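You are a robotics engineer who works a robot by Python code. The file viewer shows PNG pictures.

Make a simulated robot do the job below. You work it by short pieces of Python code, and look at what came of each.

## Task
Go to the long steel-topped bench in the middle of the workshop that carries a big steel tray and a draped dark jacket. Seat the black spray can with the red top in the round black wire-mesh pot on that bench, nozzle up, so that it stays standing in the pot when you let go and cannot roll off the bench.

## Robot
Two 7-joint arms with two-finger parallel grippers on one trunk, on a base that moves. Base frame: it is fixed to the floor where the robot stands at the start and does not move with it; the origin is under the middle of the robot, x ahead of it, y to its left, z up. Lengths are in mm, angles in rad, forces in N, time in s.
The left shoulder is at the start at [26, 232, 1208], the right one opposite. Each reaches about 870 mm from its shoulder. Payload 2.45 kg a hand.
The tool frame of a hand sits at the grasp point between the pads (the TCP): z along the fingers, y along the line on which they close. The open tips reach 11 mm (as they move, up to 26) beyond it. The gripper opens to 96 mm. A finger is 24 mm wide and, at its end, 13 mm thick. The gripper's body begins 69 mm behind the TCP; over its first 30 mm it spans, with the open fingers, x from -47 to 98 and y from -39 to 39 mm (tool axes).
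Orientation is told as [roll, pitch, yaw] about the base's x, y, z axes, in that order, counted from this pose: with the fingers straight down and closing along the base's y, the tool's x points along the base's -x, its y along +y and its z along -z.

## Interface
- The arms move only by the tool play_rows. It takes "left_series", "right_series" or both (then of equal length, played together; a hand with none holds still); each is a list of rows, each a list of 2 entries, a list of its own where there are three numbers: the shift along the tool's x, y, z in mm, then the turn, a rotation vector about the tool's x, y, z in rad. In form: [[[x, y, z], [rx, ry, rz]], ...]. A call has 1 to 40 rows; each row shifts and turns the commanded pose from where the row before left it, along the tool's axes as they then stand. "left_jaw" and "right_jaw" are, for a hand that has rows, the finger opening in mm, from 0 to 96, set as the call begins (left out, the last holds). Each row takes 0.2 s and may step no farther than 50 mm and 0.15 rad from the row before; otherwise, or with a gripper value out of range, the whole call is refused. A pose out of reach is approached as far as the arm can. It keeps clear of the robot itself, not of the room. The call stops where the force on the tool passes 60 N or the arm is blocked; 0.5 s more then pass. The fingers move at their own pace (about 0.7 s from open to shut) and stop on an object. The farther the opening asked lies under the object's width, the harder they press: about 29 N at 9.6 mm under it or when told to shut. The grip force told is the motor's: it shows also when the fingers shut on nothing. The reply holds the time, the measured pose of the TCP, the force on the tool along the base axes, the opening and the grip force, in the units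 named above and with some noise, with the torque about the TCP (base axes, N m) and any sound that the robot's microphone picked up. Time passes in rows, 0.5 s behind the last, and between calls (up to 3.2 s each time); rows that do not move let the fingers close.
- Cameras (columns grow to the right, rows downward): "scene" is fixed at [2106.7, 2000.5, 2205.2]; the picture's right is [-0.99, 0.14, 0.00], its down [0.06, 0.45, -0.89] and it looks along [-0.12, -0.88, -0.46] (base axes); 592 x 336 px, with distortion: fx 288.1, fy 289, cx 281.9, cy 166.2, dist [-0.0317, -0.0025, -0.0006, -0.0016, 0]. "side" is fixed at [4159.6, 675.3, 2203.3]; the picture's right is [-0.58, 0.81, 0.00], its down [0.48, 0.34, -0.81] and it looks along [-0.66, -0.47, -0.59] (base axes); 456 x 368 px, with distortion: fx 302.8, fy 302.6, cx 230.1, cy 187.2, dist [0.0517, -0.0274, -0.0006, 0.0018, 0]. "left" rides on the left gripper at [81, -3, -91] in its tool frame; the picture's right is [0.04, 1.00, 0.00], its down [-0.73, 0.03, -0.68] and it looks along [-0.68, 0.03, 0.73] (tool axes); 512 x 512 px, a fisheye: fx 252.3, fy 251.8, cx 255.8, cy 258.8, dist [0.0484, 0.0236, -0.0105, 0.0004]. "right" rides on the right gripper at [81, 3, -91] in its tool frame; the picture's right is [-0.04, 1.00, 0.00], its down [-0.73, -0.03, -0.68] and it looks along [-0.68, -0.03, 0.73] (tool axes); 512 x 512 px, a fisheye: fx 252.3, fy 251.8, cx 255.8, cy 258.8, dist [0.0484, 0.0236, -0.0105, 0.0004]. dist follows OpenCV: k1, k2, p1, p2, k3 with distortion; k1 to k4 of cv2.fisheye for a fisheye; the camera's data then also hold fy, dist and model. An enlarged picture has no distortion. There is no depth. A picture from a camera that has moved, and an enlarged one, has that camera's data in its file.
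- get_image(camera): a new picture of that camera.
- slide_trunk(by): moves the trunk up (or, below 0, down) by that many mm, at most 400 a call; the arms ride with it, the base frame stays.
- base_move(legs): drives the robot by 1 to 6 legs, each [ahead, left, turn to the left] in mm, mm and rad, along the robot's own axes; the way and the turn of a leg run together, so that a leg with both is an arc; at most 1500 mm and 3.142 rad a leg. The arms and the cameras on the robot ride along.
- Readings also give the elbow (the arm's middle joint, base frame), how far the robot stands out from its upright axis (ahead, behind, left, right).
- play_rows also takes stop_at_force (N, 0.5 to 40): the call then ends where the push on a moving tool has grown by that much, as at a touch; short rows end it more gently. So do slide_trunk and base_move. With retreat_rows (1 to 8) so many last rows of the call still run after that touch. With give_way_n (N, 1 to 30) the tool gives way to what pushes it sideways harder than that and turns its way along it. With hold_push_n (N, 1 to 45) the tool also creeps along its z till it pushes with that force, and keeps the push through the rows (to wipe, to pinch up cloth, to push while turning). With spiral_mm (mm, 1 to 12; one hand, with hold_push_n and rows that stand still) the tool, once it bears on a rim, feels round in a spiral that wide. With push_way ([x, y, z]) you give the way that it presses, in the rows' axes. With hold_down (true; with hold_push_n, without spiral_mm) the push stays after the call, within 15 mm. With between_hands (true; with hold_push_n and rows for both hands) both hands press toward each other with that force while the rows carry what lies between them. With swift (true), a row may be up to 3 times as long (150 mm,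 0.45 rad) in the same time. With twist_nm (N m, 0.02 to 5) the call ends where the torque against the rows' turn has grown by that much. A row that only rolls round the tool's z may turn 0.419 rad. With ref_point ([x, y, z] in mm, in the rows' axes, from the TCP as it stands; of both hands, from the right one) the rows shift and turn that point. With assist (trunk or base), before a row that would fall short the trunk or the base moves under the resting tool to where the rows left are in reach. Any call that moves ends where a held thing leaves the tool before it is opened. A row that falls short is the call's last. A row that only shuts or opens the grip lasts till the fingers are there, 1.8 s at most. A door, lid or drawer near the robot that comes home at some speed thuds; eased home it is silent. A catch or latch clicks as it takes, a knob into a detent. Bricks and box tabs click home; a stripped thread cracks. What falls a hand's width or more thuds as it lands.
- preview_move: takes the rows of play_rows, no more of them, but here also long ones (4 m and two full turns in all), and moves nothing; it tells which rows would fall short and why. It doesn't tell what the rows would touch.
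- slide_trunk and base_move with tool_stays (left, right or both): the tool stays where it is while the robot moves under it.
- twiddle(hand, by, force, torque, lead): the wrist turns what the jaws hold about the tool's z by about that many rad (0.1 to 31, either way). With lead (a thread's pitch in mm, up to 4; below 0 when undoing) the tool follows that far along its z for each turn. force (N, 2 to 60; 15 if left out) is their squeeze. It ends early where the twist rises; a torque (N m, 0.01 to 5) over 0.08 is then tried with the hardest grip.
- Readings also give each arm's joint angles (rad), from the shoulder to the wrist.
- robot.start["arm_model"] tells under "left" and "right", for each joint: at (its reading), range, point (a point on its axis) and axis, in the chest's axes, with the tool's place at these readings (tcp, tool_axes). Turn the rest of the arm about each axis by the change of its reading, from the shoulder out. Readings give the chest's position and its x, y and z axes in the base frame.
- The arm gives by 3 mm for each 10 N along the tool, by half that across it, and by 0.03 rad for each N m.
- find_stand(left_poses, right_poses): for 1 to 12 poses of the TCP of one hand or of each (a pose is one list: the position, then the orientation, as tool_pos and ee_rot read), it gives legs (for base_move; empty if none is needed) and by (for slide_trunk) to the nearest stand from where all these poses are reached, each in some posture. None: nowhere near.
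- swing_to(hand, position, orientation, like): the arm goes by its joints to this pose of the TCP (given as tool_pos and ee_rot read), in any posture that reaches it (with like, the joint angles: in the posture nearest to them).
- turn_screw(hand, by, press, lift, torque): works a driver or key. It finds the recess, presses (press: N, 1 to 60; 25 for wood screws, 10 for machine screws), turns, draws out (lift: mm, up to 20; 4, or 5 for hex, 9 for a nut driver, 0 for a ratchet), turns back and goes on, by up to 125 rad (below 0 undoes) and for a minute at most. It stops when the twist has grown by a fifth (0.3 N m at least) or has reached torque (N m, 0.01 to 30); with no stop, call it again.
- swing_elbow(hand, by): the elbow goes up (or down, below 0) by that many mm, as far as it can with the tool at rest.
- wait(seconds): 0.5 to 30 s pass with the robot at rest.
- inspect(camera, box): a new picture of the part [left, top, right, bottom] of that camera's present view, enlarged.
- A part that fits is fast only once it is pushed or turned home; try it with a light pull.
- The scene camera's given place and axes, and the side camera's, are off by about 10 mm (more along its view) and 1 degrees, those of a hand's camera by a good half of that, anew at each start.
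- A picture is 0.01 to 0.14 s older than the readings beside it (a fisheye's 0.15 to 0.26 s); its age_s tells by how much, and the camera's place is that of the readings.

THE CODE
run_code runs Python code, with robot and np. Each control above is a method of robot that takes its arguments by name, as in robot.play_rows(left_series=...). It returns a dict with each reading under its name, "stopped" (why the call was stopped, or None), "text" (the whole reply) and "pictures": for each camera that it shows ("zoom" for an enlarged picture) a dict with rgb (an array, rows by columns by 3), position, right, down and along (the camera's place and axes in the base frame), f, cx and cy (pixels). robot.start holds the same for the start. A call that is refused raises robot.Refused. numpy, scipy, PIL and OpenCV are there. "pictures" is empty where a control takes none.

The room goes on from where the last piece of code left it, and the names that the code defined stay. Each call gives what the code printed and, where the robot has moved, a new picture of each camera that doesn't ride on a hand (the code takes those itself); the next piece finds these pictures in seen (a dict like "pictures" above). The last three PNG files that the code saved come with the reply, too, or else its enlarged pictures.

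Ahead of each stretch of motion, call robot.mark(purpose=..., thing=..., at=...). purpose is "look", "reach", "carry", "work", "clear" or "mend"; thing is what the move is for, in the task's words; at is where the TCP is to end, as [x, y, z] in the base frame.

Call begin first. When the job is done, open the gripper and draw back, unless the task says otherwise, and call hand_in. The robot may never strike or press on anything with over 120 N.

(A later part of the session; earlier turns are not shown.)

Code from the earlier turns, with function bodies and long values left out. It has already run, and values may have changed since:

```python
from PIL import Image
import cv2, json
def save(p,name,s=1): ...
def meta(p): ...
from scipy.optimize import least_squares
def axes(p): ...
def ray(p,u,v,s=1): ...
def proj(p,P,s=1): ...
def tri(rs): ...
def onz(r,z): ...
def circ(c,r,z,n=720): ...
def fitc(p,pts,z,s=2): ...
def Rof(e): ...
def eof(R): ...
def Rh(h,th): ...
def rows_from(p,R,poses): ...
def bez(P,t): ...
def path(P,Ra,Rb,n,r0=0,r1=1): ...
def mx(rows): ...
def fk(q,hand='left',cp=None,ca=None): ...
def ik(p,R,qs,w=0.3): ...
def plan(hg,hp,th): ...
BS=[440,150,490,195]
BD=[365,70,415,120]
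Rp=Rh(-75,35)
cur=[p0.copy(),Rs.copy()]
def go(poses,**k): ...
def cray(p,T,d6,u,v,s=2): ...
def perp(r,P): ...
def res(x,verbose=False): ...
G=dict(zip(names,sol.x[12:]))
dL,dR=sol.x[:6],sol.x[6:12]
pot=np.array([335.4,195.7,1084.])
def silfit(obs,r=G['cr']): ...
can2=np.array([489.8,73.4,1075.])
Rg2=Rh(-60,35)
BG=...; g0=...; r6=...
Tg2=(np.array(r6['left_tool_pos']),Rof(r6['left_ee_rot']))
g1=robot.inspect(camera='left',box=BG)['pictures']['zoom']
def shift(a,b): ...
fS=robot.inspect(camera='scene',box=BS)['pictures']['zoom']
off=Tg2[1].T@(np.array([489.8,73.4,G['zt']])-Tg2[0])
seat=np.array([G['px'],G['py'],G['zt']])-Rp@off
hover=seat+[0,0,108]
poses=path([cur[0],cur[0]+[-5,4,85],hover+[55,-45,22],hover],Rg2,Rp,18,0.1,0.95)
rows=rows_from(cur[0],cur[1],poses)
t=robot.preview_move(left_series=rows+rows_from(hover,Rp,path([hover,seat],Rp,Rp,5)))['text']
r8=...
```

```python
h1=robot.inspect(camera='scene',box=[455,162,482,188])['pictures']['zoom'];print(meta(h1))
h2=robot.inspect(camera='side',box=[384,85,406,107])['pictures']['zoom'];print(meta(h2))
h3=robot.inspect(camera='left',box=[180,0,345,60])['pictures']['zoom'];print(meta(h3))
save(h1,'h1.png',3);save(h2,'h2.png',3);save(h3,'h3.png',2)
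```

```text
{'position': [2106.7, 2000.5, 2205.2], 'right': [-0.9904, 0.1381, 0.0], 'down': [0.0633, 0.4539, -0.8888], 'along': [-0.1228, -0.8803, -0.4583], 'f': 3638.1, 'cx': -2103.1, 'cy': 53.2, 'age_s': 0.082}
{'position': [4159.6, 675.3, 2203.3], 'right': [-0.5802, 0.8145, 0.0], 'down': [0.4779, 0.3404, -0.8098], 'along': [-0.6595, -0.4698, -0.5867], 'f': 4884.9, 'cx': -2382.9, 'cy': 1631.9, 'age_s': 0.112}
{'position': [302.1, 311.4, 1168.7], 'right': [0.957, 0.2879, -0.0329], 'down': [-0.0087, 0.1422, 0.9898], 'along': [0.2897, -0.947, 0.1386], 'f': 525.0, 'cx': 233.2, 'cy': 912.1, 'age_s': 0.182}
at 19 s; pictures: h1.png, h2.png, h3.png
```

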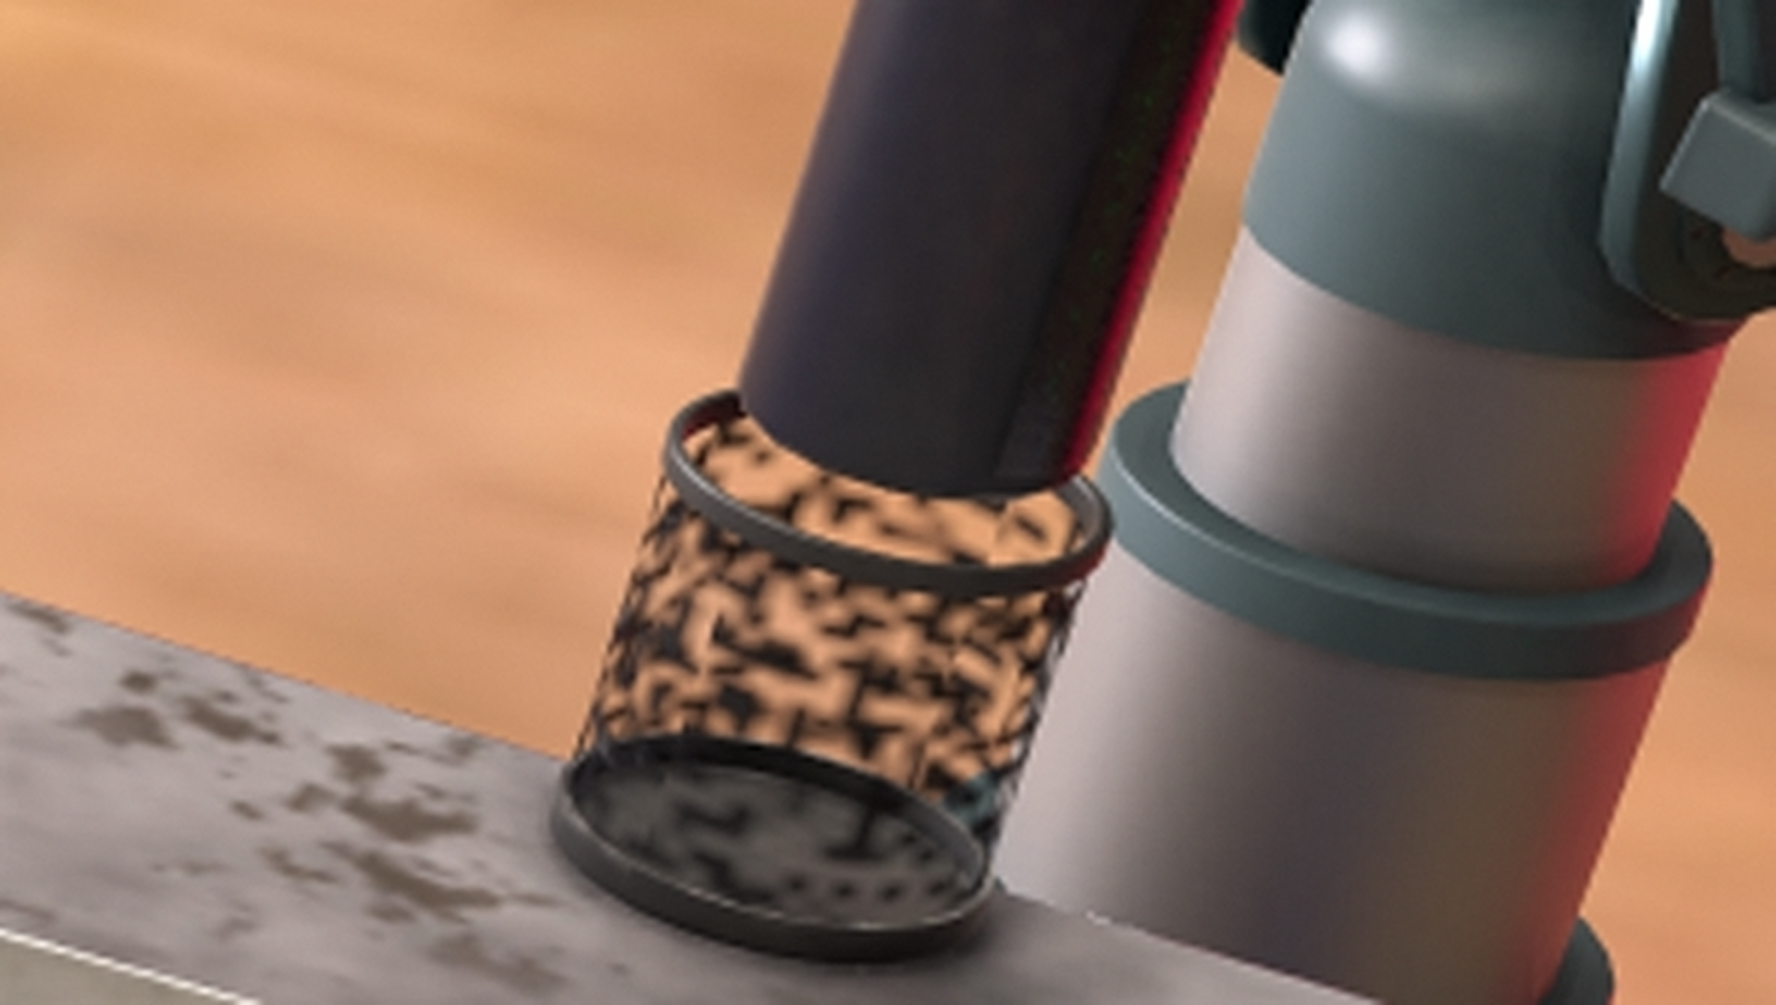

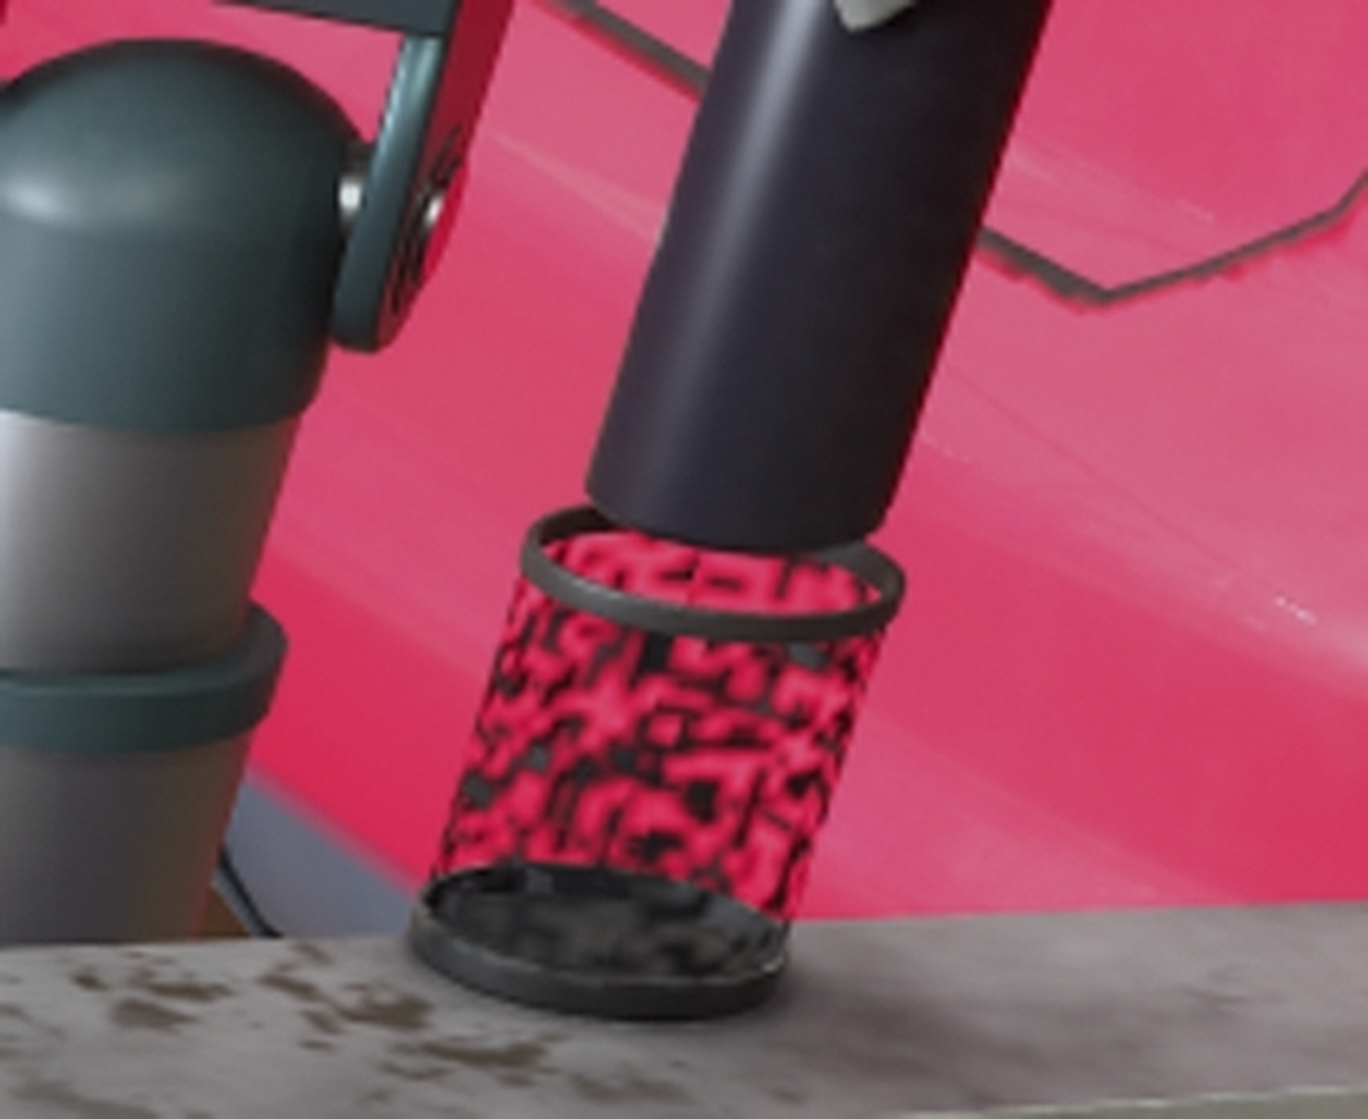

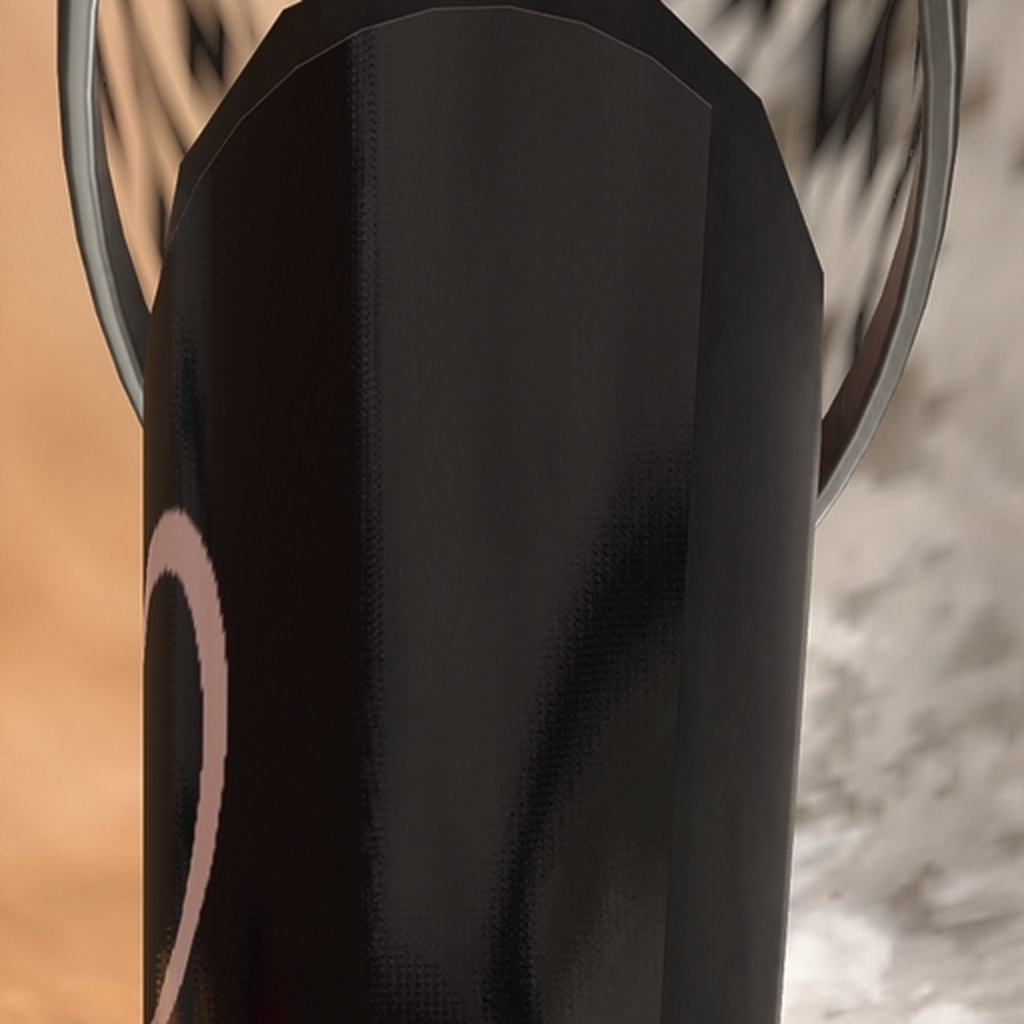

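```python
TL5=(np.array(r8['left_tool_pos']),Rof(r8['left_ee_rot']))
def lat(rayf,pairs):
    out=[]
    for a,b in pairs:
        v=[]
        for u,w in (a,b):
            o,d=rayf(u,w); n=np.array([-d[1],d[0]]);n/=np.linalg.norm(n); v.append(-(pot[:2]-o[:2])@n)
        out.append((round(np.mean(v),1),round(abs(v[0]-v[1]),1)))
    return out,n.round(2)
print('scene  potbot,rim,canbot,canup',lat(lambda u,v:ray(h1,u,v,3),[((552,812),(995,895)),((665,445),(1112,530)),((742,385),(1090,455)),((852,5),(1243,5))]))
print('side',lat(lambda u,v:ray(h2,u,v,3),[((411,920),(788,965)),((521,550),(906,590)),((587,485),(886,520)),((730,5),(1052,5))]))
print('left',lat(lambda u,v:cray(h3,TL5,dL,u,v),[((59,30),(965,30)),((144,400),(822,400)),((143,950),(784,950))]))
rimH=[(58,10),(61,110),(72,220),(100,330),(140,422),(966,10),(958,130),(938,270),(900,380),(860,465),(817,525)]
for z in (1023,1025,1027):
    P=np.array([onz(cray(h3,TL5,dL,u,v),z)[:2] for u,v in rimH]);print(z,least_squares(lambda q:np.hypot(*(P-q[:2]).T)-q[2],[335,195,41]).x.round(1))
zb=(TL5[0]+TL5[1]@off);print('can bottom by kinematics',zb.round(1))
P=np.array([onz(cray(h3,TL5,dL,u,v),zb[2])[:2] for u,v in[(283,10),(181,163),(762,100),(823,273),(150,320)]]);print(least_squares(lambda q:np.hypot(*(P-q[:2]).T)-32.5,[335,195]).x.round(1))
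```

```text
scene  potbot,rim,canbot,canup ([(np.float64(-22.5), np.float64(81.0)), (np.float64(-20.5), np.float64(80.4)), (np.float64(-21.4), np.float64(62.6)), (np.float64(-19.4), np.float64(64.6))], array([ 0.7 , -0.71]))
side ([(np.float64(-21.6), np.float64(81.9)), (np.float64(-20.5), np.float64(82.0)), (np.float64(-20.8), np.float64(63.8)), (np.float64(-19.9), np.float64(64.9))], array([ 0.11, -0.99]))
left ([(np.float64(1.3), np.float64(81.8)), (np.float64(0.1), np.float64(64.9)), (np.float64(0.3), np.float64(65.1))], array([0.86, 0.51]))
1023 [338.  192.   42.6]
1025 [337.5 193.8  42. ]
1027 [337.  195.5  41.4]
can bottom by kinematics [ 334.5  193.7 1042.1]
[335.9 195.9]
at 19 s; pictures: none, as the robot has not moved
```

```python
s0=cur[0].copy()
poses=[(s0+[0.8*min(1,i/3),0.3*min(1,i/3),-4.7*i],Rp) for i in range(1,22)]
last=poses[-1][0]
poses+=[(last+[0,0,-2.2*i],Rp) for i in range(1,7)]
robot.mark(purpose='carry',thing='black spray can with the red top, into the wire-mesh pot',at=seat.round(1).tolist())
r9=go(poses,stop_at_force=3)
g3=robot.inspect(camera='left',box=BG)['pictures']['zoom'];print(shift(g0,g3))
cS=robot.inspect(camera='scene',box=BS)['pictures']['zoom'];save(cS,'cS.png',2)
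cD=robot.inspect(camera='side',box=BD)['pictures']['zoom'];save(cD,'cD.png',2)
k1=robot.inspect(camera='right',box=[422,10,512,100])['pictures']['zoom'];save(k1,'k1.png',2)
```

```text
t: 24.6
left_tool_pos: [337.9, 198.5, 1079.3]
left_ee_rot: [0.003, -0.956, -1.306]
left_ft_force: [0.3, 0.1, -4.4]
left_ft_torque: [0.02, -0.02, 0.01]
left_gripper_width: 62.9
left_gripper_force: 28.2
left_joint angles: [-0.904, 1.566, 0.916, 2.421, 2.115, -0.738, -0.714]
left_elbow: [54.7, 576.8, 1206.9]
right_tool_pos: [476.4, -119.4, 1223.7]
right_ee_rot: [-0.002, 0.002, -0.001]
right_ft_force: [-0.6, -0.1, 0.6]
right_ft_torque: [0.0, -0.01, 0.01]
right_gripper_width: 96.2
right_gripper_force: 0.0
right_joint angles: [1.869, 0.497, -1.276, 1.557, -1.319, 1.986, -1.993]
right_elbow: [328.6, -373.0, 1299.0]
left joints allow a turn about the tool's z of: [2.269, -3.665]
trunk travel left (down, up): [-374.0, 193.0]
robot x, y, heading: [-2.1, 1.1, -0.004]
stands out: [527.0, 309.0, 647.0, 445.0]
chest position: [10.6, 2.4, 1206.1]
chest axes: [[0.9995, -0.0001, -0.0324], [0.0, 1.0, -0.0017], [0.0324, 0.0017, 0.9995]]
stopped in row 25 (left hand): the force on the tool changed by as much as was asked; the commanded pose now lies on the row's line, as far along as the tool got
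aim [ 337.7  199.2 1071.5] [ 0.    -0.96  -1.309]
(0, 0, 0.77, 'mm/px', 0.129)
at 25 s; pictures: scene, side, cS.png, cD.png, k1.png
```

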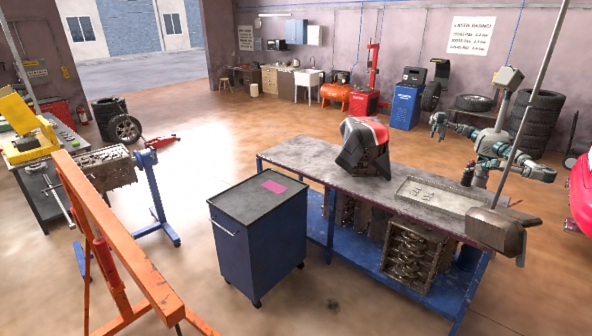

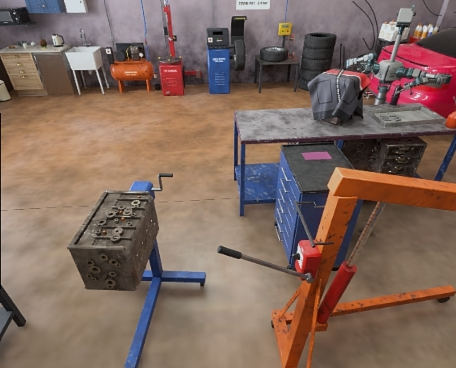

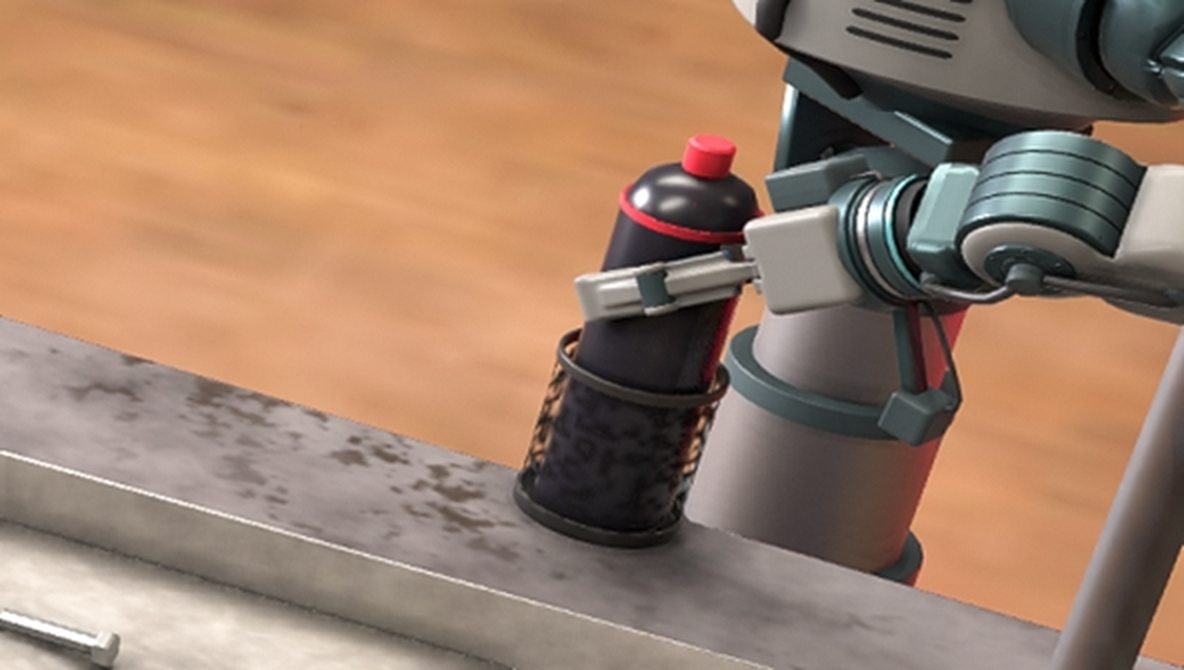

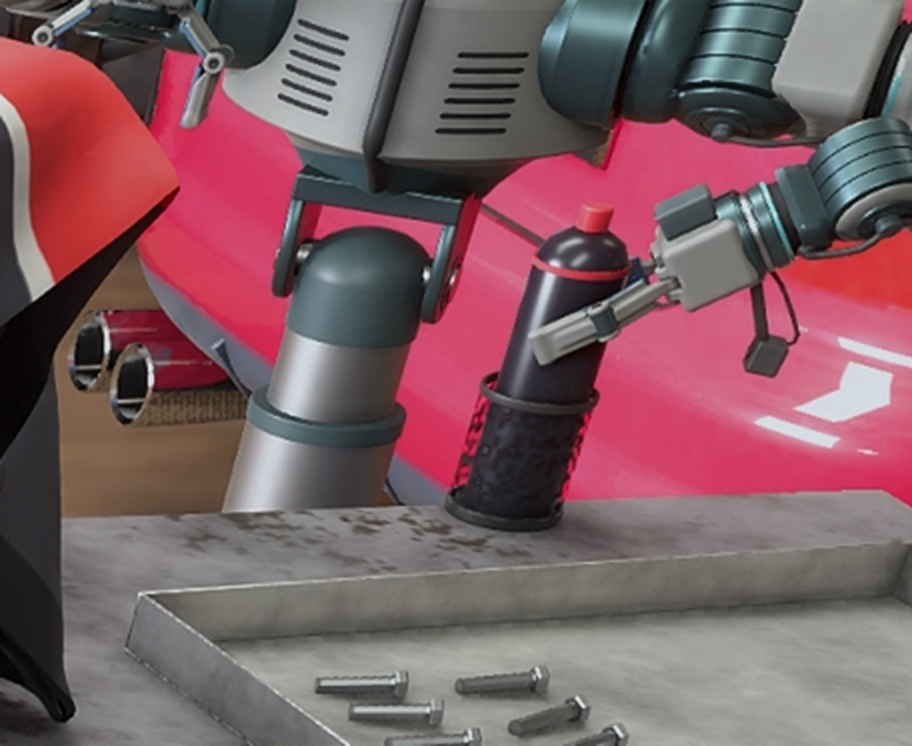

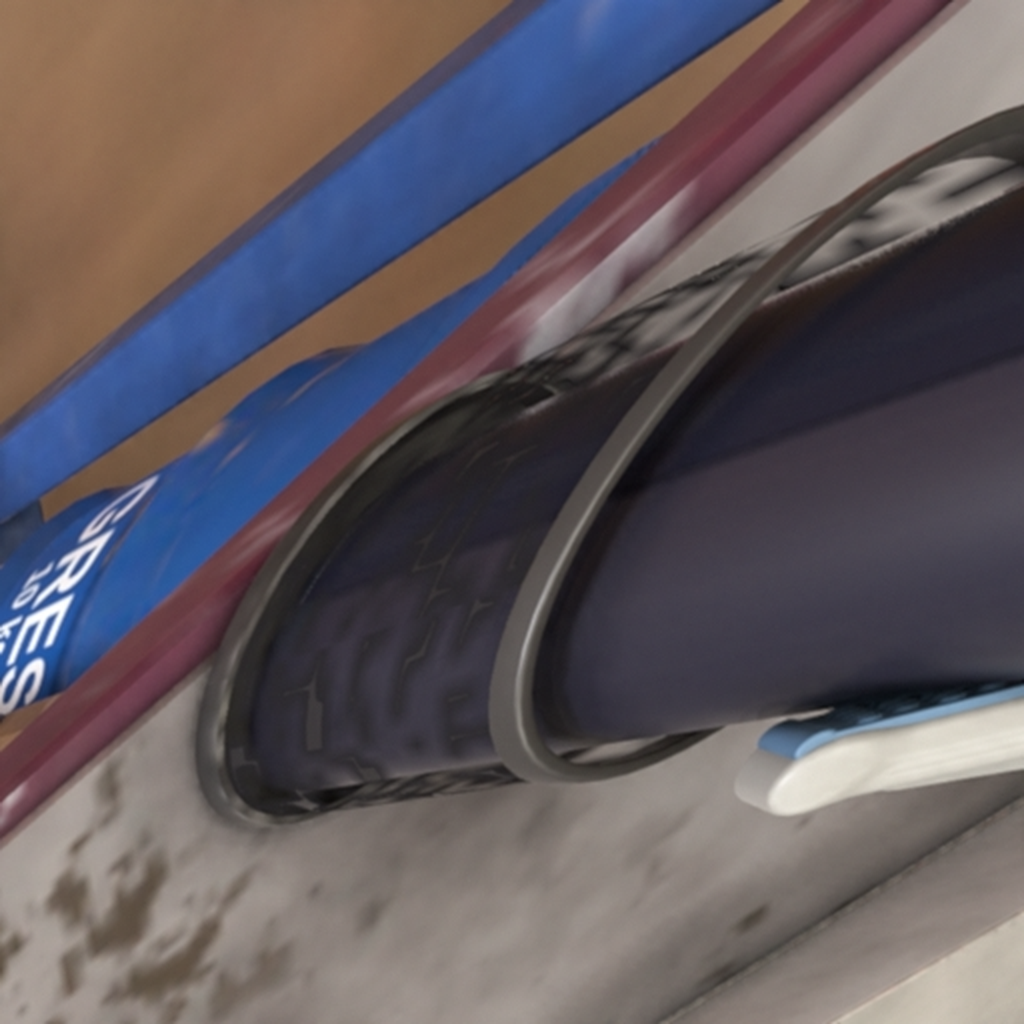

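```python
cur[1]=Rp
b=cur[0]+[0,0,-1.2]
end=b-140*Rp[:,2]+[0,0,15]
poses=[(b,Rp)]*4+path([b,b-70*Rp[:,2],end],Rp,Rp,8)
t=robot.preview_move(left_series=rows_from(cur[0],cur[1],poses))['text'];print(t)
if 'every row' in t:
    robot.mark(purpose='clear',thing='black spray can with the red top, in the wire-mesh pot',at=end.round(1).tolist())
    r10=go(poses,left_jaw=96)
    cS=robot.inspect(camera='scene',box=BS)['pictures']['zoom'];save(cS,'cS.png',2)
    cD=robot.inspect(camera='side',box=BD)['pictures']['zoom'];save(cD,'cD.png',2)
    L6=robot.get_image(camera='left')['pictures']['left']; save(L6,'l6.png',2)
```

```text
every row is in reach
t: 28.0
left_tool_pos: [306.6, 307.9, 1174.3]
left_ee_rot: [0.003, -0.959, -1.304]
left_ft_force: [0.6, -0.9, -0.4]
left_ft_torque: [0.0, 0.01, 0.0]
left_gripper_width: 95.9
left_gripper_force: 0.1
left_joint angles: [-0.677, 1.304, 1.162, 2.238, 2.349, -1.333, -0.747]
left_elbow: [-5.0, 573.1, 1146.5]
right_tool_pos: [476.1, -119.5, 1223.8]
right_ee_rot: [-0.002, 0.002, -0.001]
right_ft_force: [0.3, -0.1, 0.5]
right_ft_torque: [0.01, 0.01, 0.01]
right_gripper_width: 96.2
right_gripper_force: 0.1
right_joint angles: [1.868, 0.499, -1.278, 1.555, -1.321, 1.986, -1.995]
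right_elbow: [329.8, -368.9, 1298.9]
left joints allow a turn about the tool's z of: [2.618, -3.84]
trunk travel left (down, up): [-374.0, 193.0]
robot x, y, heading: [-2.1, 1.1, -0.004]
stands out: [527.0, 309.0, 642.0, 444.0]
chest position: [10.3, 2.0, 1205.7]
chest axes: [[0.9995, 0.0, -0.0318], [0.0, 1.0, -0.0019], [0.0318, 0.0019, 0.9995]]
aim [ 308.2  309.3 1173.4] [ 0.    -0.96  -1.309]
at 28 s; pictures: scene, side, cS.png, cD.png, l6.png
```

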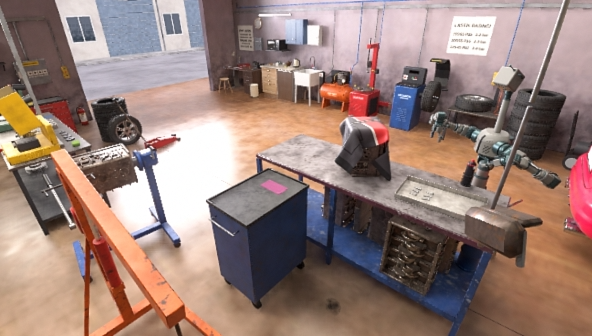

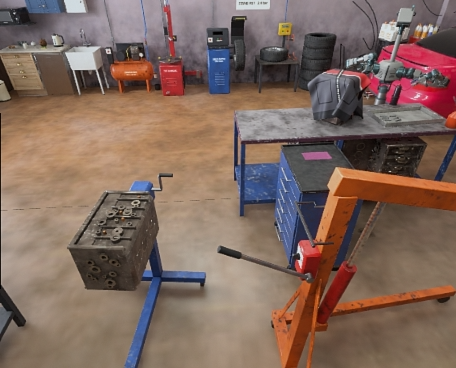

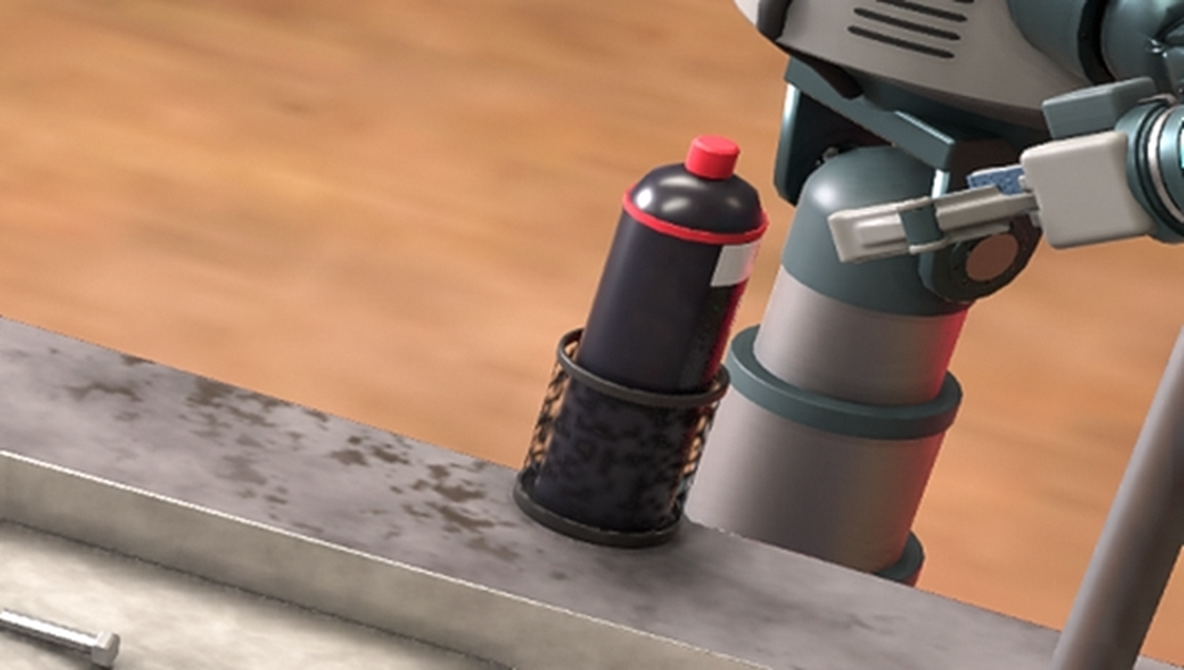

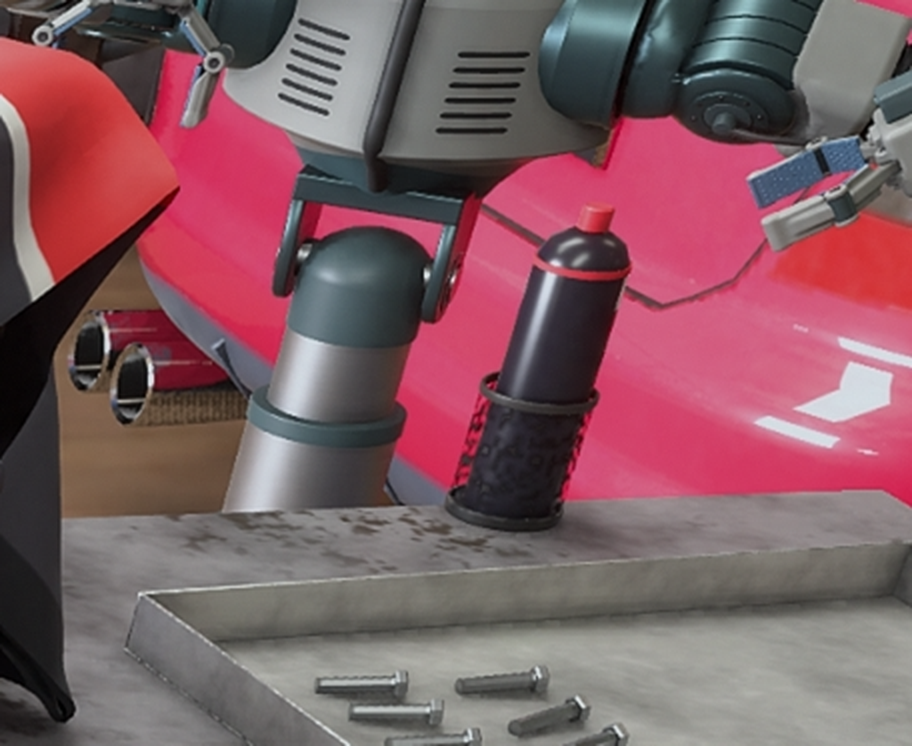

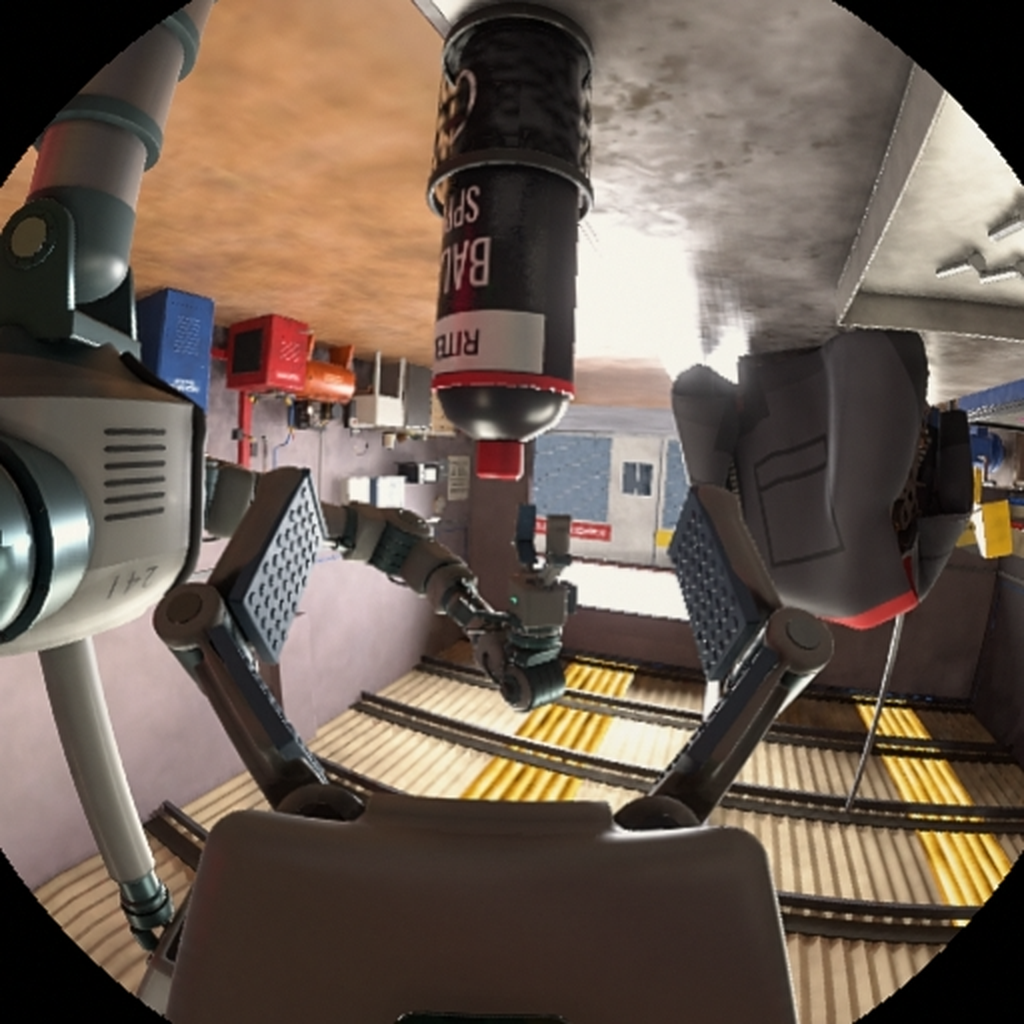

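Request:
hand_in()

```text
Handed in.
```

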